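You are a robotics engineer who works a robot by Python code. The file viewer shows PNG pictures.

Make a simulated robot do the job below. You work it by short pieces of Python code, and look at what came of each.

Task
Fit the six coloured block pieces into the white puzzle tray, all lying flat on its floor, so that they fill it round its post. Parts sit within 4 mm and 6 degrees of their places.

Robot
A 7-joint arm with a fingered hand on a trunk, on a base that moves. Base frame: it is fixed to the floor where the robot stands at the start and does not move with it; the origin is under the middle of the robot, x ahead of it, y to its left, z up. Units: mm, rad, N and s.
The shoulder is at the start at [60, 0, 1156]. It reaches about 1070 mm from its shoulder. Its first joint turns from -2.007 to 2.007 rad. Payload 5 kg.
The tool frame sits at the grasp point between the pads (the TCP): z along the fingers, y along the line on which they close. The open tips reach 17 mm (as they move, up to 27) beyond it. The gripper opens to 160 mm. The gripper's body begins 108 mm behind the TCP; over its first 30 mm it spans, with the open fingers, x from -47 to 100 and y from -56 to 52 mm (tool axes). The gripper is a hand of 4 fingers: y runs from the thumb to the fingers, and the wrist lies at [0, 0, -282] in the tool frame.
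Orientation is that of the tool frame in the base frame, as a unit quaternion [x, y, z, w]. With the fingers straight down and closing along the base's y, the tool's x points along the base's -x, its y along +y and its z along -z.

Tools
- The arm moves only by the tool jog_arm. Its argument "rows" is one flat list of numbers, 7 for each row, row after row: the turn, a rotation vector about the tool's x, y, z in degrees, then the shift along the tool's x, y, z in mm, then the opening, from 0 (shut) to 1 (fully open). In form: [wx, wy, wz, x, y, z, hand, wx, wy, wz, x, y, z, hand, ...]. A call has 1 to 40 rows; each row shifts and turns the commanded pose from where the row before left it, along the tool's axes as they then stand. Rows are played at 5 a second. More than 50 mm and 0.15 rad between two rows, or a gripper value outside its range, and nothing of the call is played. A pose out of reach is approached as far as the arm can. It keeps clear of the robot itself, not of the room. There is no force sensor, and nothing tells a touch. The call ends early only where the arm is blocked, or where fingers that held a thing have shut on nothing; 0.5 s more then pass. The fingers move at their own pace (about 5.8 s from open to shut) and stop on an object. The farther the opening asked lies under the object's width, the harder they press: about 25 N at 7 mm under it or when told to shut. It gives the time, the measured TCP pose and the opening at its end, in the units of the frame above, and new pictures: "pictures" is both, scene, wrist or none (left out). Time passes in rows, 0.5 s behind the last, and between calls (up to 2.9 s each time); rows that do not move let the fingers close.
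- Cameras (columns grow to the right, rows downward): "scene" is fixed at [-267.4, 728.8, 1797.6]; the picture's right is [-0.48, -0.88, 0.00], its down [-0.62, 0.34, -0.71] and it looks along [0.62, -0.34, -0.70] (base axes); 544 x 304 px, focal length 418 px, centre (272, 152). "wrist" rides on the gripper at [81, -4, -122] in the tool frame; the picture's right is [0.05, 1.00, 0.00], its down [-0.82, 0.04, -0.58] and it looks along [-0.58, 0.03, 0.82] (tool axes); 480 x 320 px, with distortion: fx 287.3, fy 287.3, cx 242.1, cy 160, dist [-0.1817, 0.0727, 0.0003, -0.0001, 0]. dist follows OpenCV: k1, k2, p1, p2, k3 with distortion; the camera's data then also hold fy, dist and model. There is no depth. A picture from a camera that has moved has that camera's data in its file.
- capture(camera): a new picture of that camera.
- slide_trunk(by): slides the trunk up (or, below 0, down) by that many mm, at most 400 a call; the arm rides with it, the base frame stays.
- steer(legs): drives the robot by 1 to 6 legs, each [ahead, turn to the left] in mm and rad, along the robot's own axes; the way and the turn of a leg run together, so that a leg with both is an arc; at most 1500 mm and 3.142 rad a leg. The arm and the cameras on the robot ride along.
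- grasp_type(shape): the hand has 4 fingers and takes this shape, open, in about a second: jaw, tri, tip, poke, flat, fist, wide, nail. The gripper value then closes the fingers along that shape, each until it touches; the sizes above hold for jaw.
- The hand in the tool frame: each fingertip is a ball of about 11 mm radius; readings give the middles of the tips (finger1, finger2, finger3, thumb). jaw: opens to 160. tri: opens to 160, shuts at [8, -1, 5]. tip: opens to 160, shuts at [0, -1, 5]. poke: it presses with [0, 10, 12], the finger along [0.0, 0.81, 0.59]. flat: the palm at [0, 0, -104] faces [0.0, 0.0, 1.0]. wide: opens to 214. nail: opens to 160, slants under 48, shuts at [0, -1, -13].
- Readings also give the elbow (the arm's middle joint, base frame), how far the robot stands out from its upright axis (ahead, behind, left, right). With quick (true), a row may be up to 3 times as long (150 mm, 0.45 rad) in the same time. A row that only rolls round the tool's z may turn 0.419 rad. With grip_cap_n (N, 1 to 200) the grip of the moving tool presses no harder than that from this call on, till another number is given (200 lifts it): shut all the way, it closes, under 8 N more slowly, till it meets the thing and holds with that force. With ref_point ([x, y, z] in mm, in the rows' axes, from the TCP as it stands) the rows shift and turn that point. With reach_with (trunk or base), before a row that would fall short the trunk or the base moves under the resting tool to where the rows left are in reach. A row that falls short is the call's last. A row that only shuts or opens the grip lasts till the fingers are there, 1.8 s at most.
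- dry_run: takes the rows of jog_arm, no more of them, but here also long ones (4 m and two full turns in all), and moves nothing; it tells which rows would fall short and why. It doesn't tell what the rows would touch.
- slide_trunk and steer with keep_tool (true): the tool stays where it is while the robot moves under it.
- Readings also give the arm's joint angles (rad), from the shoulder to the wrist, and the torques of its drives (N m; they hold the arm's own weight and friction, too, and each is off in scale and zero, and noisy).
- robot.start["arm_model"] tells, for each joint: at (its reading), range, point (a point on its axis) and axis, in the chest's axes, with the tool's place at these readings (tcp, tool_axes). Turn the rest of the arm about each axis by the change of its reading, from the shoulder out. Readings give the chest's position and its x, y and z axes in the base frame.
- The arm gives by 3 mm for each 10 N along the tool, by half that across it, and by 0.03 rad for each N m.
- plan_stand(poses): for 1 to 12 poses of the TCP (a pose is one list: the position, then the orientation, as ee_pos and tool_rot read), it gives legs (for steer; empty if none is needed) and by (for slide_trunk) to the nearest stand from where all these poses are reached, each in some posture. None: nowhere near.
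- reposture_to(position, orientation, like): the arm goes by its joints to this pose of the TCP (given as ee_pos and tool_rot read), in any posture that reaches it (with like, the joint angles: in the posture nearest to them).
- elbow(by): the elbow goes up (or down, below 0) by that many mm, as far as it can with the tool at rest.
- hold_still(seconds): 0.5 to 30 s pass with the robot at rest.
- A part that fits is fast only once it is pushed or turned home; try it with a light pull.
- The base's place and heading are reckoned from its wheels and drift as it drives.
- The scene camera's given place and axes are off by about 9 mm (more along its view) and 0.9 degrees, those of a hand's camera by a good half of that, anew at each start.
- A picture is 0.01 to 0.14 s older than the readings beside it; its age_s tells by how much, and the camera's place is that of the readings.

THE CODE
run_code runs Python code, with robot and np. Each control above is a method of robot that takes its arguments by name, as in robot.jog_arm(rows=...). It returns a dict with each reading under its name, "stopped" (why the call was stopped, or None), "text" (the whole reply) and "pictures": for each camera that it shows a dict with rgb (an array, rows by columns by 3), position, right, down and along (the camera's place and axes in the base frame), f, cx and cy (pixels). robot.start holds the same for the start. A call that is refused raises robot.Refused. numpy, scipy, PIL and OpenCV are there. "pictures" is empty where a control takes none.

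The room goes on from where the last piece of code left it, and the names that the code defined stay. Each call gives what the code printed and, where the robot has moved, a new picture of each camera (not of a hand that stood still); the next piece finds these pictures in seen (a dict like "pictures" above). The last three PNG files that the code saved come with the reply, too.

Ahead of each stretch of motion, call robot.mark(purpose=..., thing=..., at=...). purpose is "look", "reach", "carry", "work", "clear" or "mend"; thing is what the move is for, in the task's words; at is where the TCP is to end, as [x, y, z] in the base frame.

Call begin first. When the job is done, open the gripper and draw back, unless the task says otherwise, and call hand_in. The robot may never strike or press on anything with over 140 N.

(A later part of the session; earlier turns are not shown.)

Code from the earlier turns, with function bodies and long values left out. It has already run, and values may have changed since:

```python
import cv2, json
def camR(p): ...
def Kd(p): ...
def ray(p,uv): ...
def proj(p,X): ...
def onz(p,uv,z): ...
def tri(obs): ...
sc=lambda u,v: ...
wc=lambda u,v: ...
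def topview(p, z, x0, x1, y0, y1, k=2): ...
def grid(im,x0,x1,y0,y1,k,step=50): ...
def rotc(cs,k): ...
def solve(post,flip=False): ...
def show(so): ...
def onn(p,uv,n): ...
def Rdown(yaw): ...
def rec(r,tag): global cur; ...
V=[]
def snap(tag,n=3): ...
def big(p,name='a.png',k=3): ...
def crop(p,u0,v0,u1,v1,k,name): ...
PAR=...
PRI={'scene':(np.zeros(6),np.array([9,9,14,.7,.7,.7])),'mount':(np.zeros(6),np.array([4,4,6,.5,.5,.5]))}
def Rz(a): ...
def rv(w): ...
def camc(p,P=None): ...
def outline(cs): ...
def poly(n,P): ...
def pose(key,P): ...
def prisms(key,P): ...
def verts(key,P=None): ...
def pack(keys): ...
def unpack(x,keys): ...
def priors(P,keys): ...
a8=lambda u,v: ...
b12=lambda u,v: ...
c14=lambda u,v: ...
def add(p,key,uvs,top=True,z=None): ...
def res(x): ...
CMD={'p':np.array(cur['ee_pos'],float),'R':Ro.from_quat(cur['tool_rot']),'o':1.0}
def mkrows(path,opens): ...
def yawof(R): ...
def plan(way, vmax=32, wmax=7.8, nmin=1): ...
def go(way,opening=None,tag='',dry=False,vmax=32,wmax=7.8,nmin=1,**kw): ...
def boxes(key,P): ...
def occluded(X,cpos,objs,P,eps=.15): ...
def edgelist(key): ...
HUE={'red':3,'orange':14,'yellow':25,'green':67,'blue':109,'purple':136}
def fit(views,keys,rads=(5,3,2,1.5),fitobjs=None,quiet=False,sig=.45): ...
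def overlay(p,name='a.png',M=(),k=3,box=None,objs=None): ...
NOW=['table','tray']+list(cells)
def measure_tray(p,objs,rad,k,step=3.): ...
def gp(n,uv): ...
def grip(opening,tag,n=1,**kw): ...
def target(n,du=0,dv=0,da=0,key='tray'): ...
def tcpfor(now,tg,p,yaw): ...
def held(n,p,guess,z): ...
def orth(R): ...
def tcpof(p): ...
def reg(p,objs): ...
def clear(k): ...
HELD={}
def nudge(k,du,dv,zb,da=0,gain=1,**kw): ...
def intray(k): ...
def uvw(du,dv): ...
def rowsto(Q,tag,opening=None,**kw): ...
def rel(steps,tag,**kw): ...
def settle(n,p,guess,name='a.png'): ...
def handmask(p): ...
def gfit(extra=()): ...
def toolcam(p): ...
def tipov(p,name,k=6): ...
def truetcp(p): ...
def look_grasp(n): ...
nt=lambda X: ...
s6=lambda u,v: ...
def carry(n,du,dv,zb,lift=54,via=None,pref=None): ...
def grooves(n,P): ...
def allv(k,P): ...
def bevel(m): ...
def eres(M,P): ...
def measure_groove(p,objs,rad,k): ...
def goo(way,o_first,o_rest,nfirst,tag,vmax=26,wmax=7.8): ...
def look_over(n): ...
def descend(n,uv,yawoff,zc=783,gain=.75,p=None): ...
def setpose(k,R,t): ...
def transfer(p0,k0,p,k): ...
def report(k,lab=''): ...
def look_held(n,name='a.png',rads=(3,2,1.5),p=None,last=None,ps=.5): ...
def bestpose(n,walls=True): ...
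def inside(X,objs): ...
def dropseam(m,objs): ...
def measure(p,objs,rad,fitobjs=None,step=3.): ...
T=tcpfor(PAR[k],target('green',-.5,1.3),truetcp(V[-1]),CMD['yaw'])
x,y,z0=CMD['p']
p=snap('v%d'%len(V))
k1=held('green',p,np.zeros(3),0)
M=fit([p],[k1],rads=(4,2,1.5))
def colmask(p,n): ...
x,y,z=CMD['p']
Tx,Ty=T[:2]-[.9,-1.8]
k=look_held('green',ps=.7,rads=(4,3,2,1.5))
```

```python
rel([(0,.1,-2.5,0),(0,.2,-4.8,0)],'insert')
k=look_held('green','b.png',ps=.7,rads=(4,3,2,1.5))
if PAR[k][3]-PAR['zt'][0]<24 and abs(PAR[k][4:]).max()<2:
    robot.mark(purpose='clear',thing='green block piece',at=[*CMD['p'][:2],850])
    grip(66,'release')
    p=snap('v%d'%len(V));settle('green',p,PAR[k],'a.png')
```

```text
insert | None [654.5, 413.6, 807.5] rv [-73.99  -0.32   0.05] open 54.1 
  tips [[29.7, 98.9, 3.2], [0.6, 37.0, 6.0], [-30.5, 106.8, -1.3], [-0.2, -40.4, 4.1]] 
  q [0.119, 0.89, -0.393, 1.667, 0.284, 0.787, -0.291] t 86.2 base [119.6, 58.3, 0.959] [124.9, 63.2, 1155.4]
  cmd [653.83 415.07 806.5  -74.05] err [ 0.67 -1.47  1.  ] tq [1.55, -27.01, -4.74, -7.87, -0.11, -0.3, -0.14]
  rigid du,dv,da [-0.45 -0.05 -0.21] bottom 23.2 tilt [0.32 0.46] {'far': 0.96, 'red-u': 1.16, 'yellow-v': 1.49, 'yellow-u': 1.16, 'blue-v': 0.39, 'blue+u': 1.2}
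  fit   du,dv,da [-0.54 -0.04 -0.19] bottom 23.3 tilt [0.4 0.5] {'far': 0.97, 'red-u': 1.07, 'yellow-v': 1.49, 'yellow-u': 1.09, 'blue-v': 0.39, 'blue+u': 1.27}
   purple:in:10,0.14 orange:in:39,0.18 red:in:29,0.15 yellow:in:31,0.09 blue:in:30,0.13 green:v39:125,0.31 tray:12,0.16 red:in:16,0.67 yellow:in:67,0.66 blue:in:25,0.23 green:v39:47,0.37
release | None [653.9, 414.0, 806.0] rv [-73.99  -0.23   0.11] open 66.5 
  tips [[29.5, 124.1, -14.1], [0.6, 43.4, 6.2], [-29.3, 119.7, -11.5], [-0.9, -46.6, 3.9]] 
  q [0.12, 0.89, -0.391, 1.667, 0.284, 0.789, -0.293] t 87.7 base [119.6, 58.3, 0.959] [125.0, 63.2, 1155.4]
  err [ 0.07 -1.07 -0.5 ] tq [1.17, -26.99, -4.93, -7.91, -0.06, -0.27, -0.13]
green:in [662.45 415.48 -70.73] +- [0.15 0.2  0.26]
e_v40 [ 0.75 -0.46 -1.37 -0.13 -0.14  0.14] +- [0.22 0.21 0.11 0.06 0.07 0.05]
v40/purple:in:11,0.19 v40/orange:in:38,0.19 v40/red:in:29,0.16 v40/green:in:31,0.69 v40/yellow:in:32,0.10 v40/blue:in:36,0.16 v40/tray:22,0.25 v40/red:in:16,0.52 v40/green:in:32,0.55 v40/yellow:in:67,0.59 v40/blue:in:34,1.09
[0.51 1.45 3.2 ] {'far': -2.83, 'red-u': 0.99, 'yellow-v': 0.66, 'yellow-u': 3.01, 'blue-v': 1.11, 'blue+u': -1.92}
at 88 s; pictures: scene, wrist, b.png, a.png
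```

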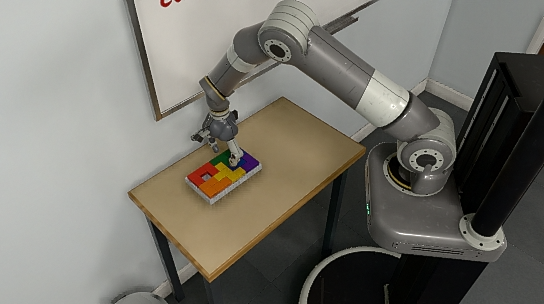

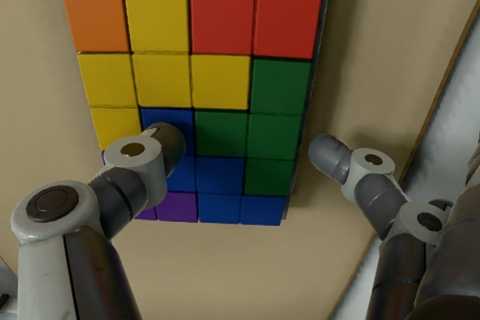

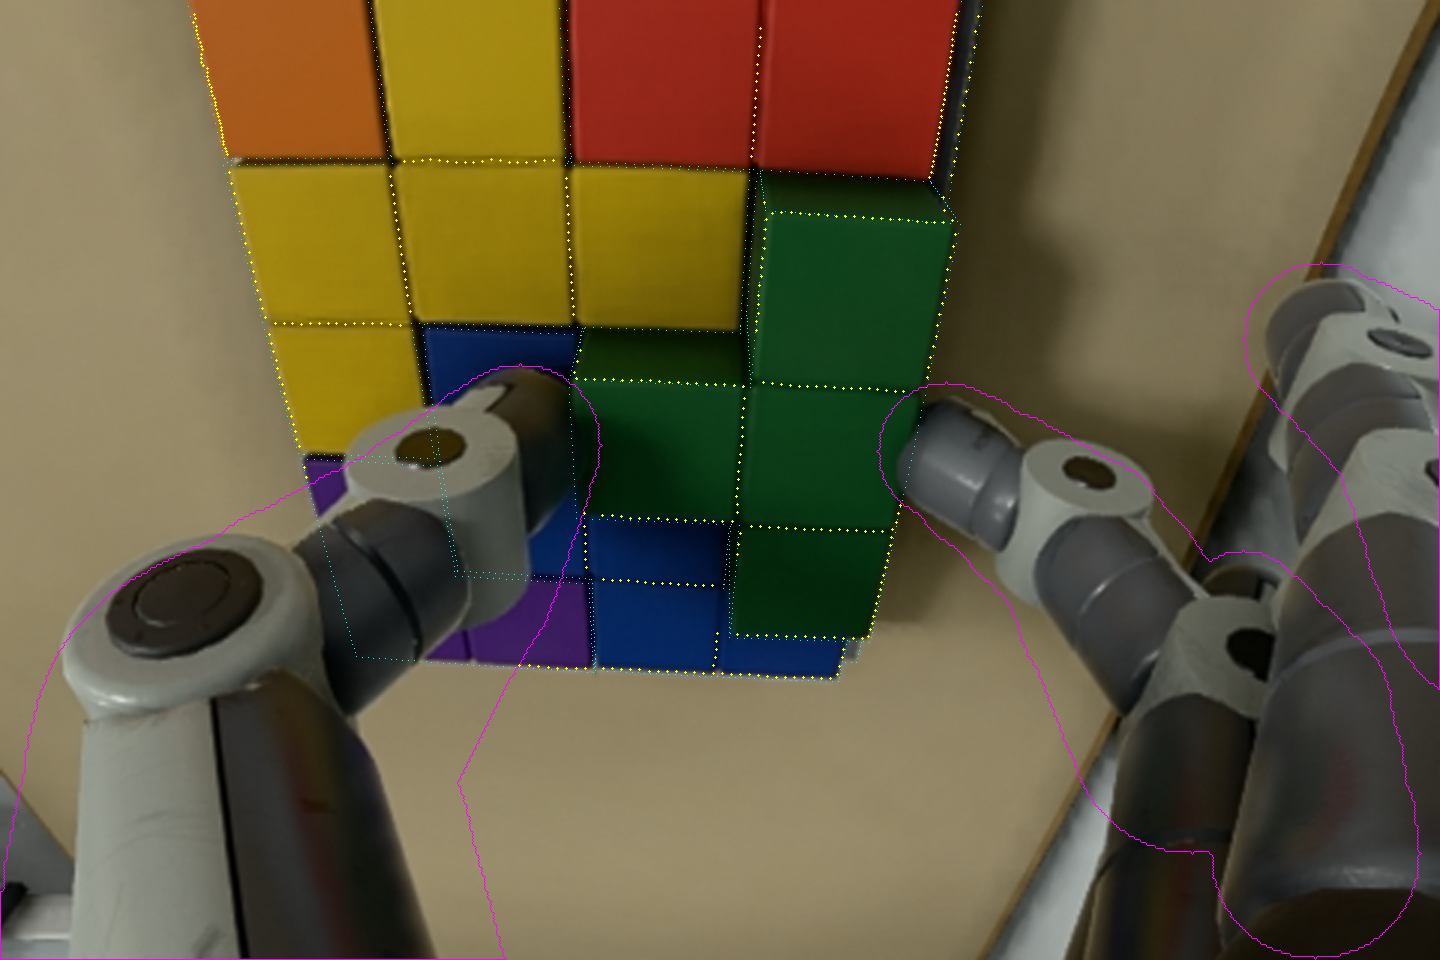

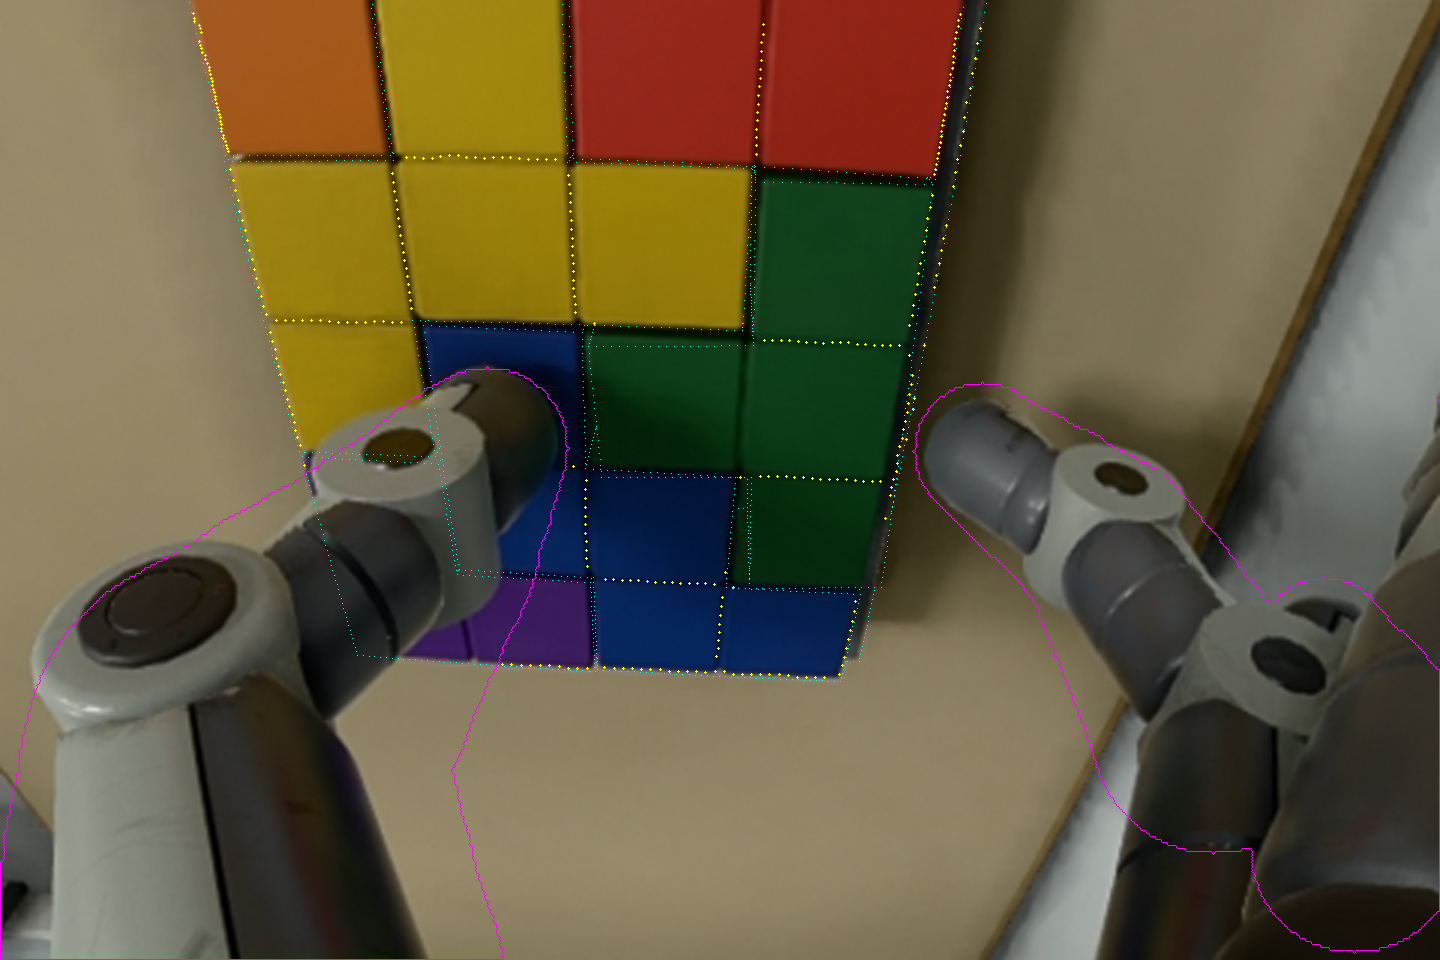

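```python
x,y,z=CMD['p']
robot.mark(purpose='clear',thing='green block piece',at=[540,450,970])
goo([[x-2,y,z+35,CMD['yaw']],[540,450,970,CMD['yaw']]],66,160,3,'draw back',vmax=20)
p=snap('v%d'%len(V));reg(p,NOW);PAR['green:in']=target('green',-.5,-.1)
INS=[q for q in NOW if ':in' in q]
fit([p],['e_'+p['tag']],quiet=True);M=fit([p],INS+['e_'+p['tag']],rads=(1.5,1.5));overlay(p,'a.png',M)
PAR['e_v40']=PAR['e_v39'].copy();fit([V[40]],['e_v40'],quiet=True)
M=fit([p,V[40]],INS+['e_v40','e_'+p['tag']],rads=(1.5,1.5),quiet=True)
for q in INS: print(q,intray(q))
SC=robot.capture(camera='scene')['pictures']['scene'];crop(SC,175,130,275,215,12,'b.png')
sv={q:PAR[q].copy() for q in INS}
for q in INS:
    PAR[q]=np.r_[sv[q],PAR['zt'][0]+PAR['tdim'][3],0,0];PRI[q]=(PAR[q].copy(),np.full(6,3.))
    vs=[w for w in V[9:] if q in w.get('objs',[]) and w['tag'] in('v9','v15','v20','v26','v33','v40',p['tag'])]
    fit(vs,[q],rads=(2,1.5),fitobjs=[q],quiet=True);print(q,'height over floor',round(PAR[q][3]-PAR['zt'][0]-PAR['tdim'][3],1),'tilt',PAR[q][4:]);PAR[q]=sv[q];del PRI[q]
```

```text
draw back | None [540.0, 449.9, 970.8] rv [-73.99  -0.32   0.05] open 159.8 
  tips [[30.6, 125.5, -14.6], [-0.3, 90.0, 6.4], [-30.6, 125.2, -14.5], [0.5, -92.7, 4.9]] 
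  q [-0.199, 0.475, -0.525, 1.904, 0.049, 0.979, -0.068] t 90.6 base [119.6, 58.3, 0.959] [124.6, 63.2, 1155.4]
  cmd [540.   450.   970.   -74.05] err [ 0.  -0.1  0.8] rows 13 elbow [260.5, 295.9, 1481.8]
purple:in [602.79 347.    16.  ] +- [0.64 0.76 0.69]
orange:in [ 565.23  489.87 -163.21] +- [0.27 0.55 0.62]
red:in [ 630.86  502.49 -163.59] +- [0.32 0.51 0.25]
green:in [660.67 417.42 -73.79] +- [10353.08 35667.01     1.26]
yellow:in [ 595.06  429.2  -163.38] +- [0.37 0.65 0.9 ]
blue:in [ 643.44  373.9  -164.32] +- [0.58 0.78 0.74]
e_v41 [ 0.35 -0.04 -0.24 -0.   -0.03  0.08] +- [0.43 0.49 0.56 0.08 0.07 0.07]
v41/purple:in:25,0.06 v41/orange:in:26,0.21 v41/red:in:52,0.12 v41/green:in:21,0.15 v41/yellow:in:13,0.12 v41/blue:in:18,0.12 v41/tray:92,0.12 v41/orange:in:39,0.36 v41/red:in:30,0.49 v41/yellow:in:30,0.18
purple:in [-1.15 -2.39 -0.25]
orange:in [-1.86 -1.03  0.16]
red:in [-1.79 -0.89  0.24]
green:in [-1.08 -0.54  0.06]
yellow:in [-2.04 -1.2   0.62]
blue:in [-1.65 -0.98 -0.29]
purple:in height over floor 0.1 tilt [0.11 0.06]
orange:in height over floor 0.0 tilt [-0.31  0.01]
red:in height over floor -0.1 tilt [-0.16 -0.42]
green:in height over floor 0.7 tilt [ 0.07 -0.  ]
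yellow:in height over floor 0.6 tilt [ 0.8  -0.49]
blue:in height over floor 0.2 tilt [ 0.77 -0.29]
at 91 s; pictures: scene, wrist, a.png, b.png
```

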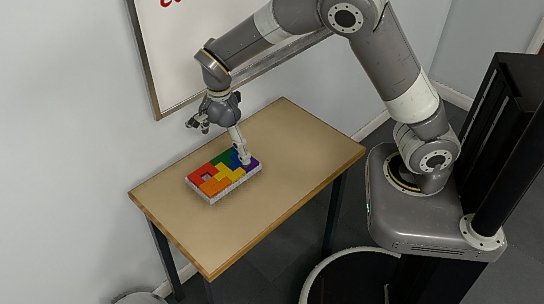

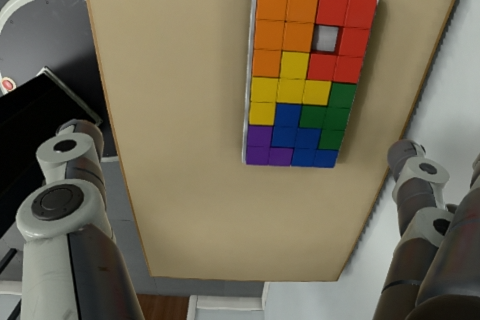

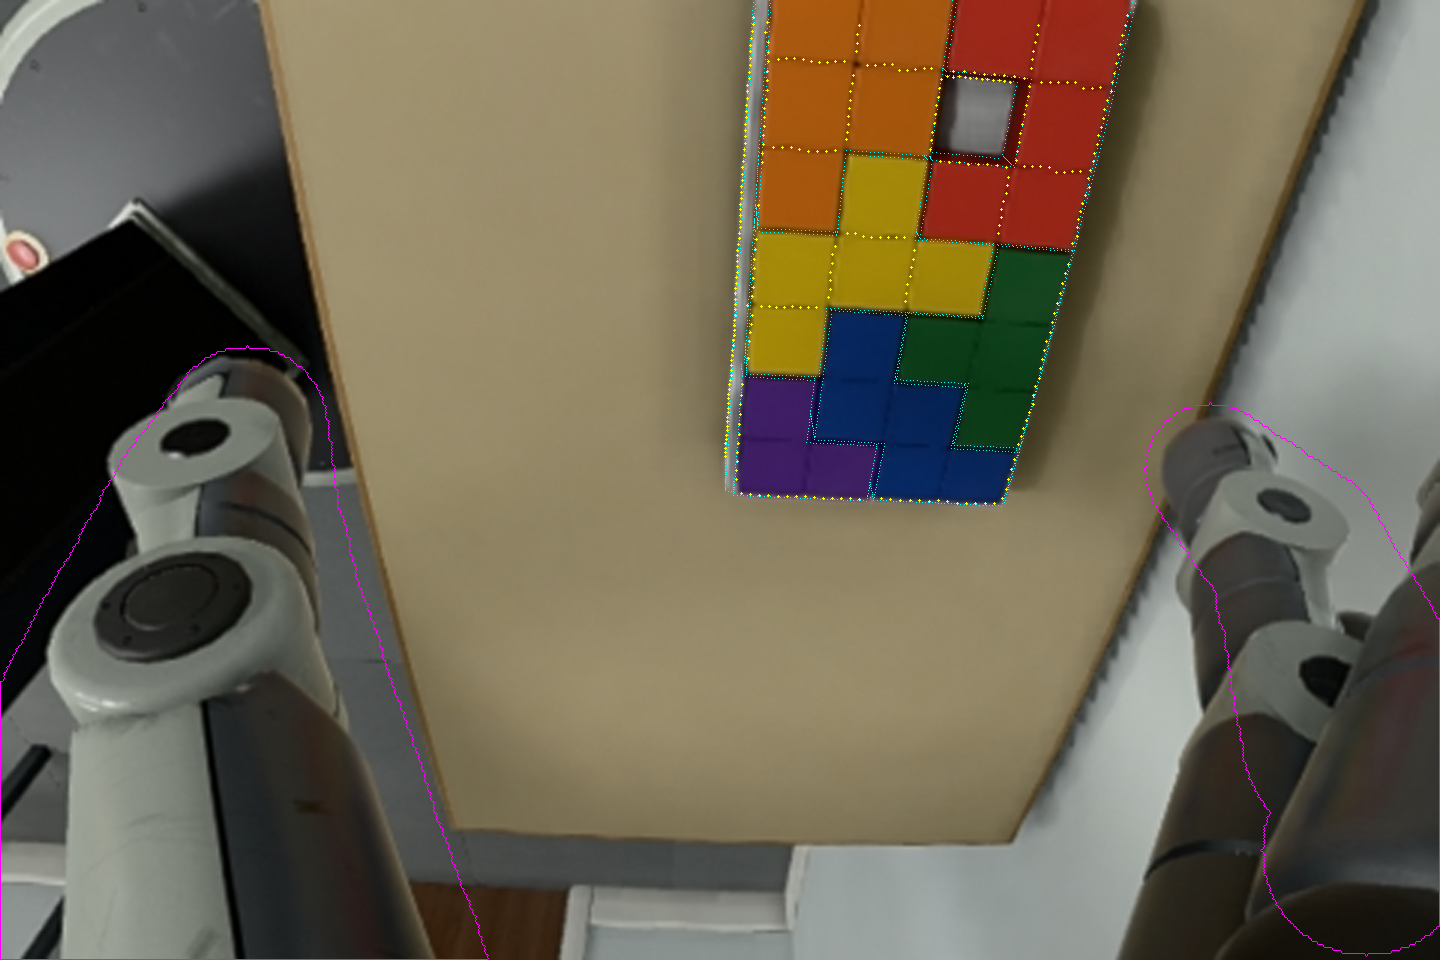

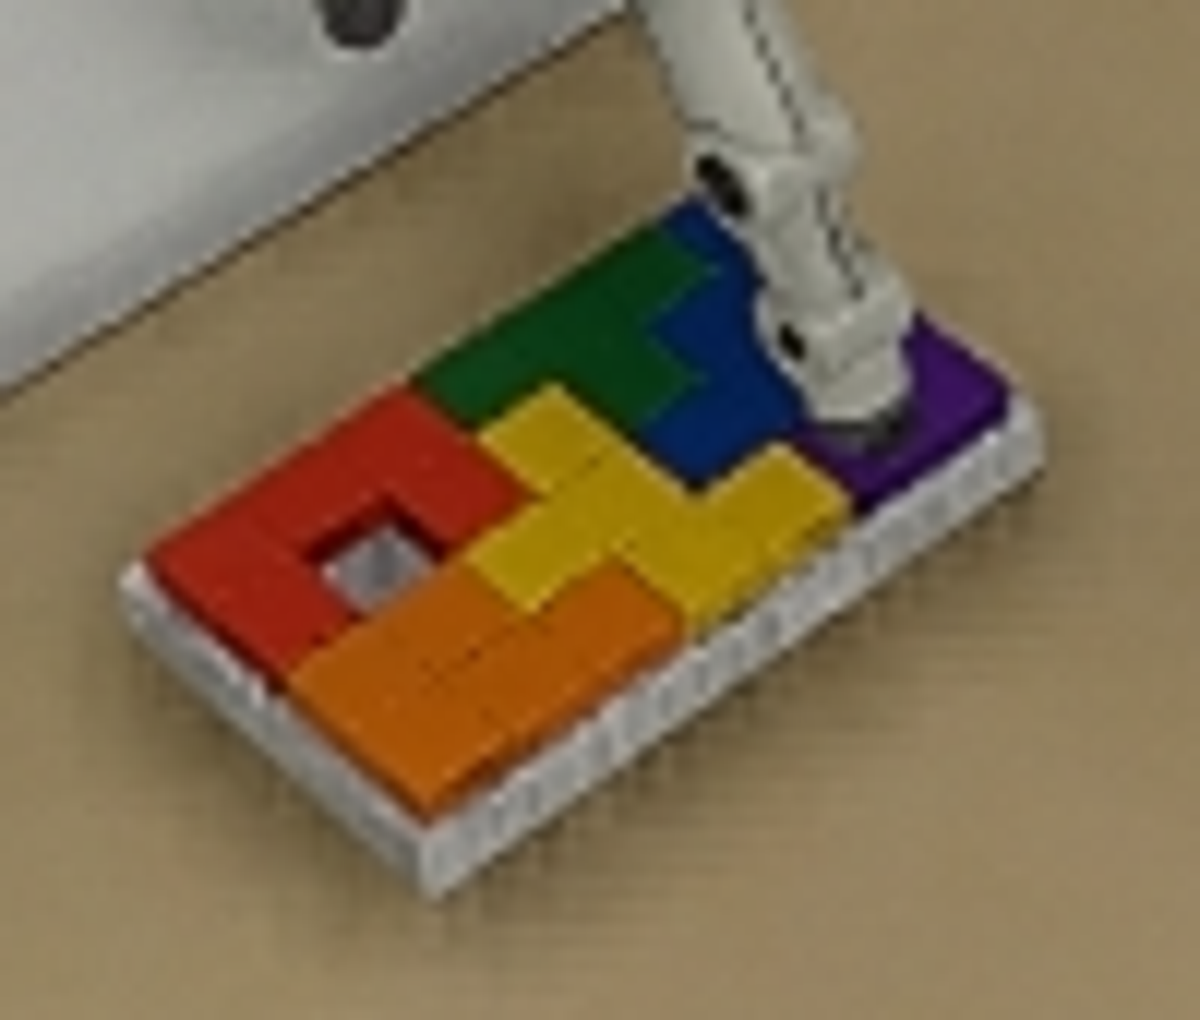

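Request:
hand_in()

```text
Handed in.
```

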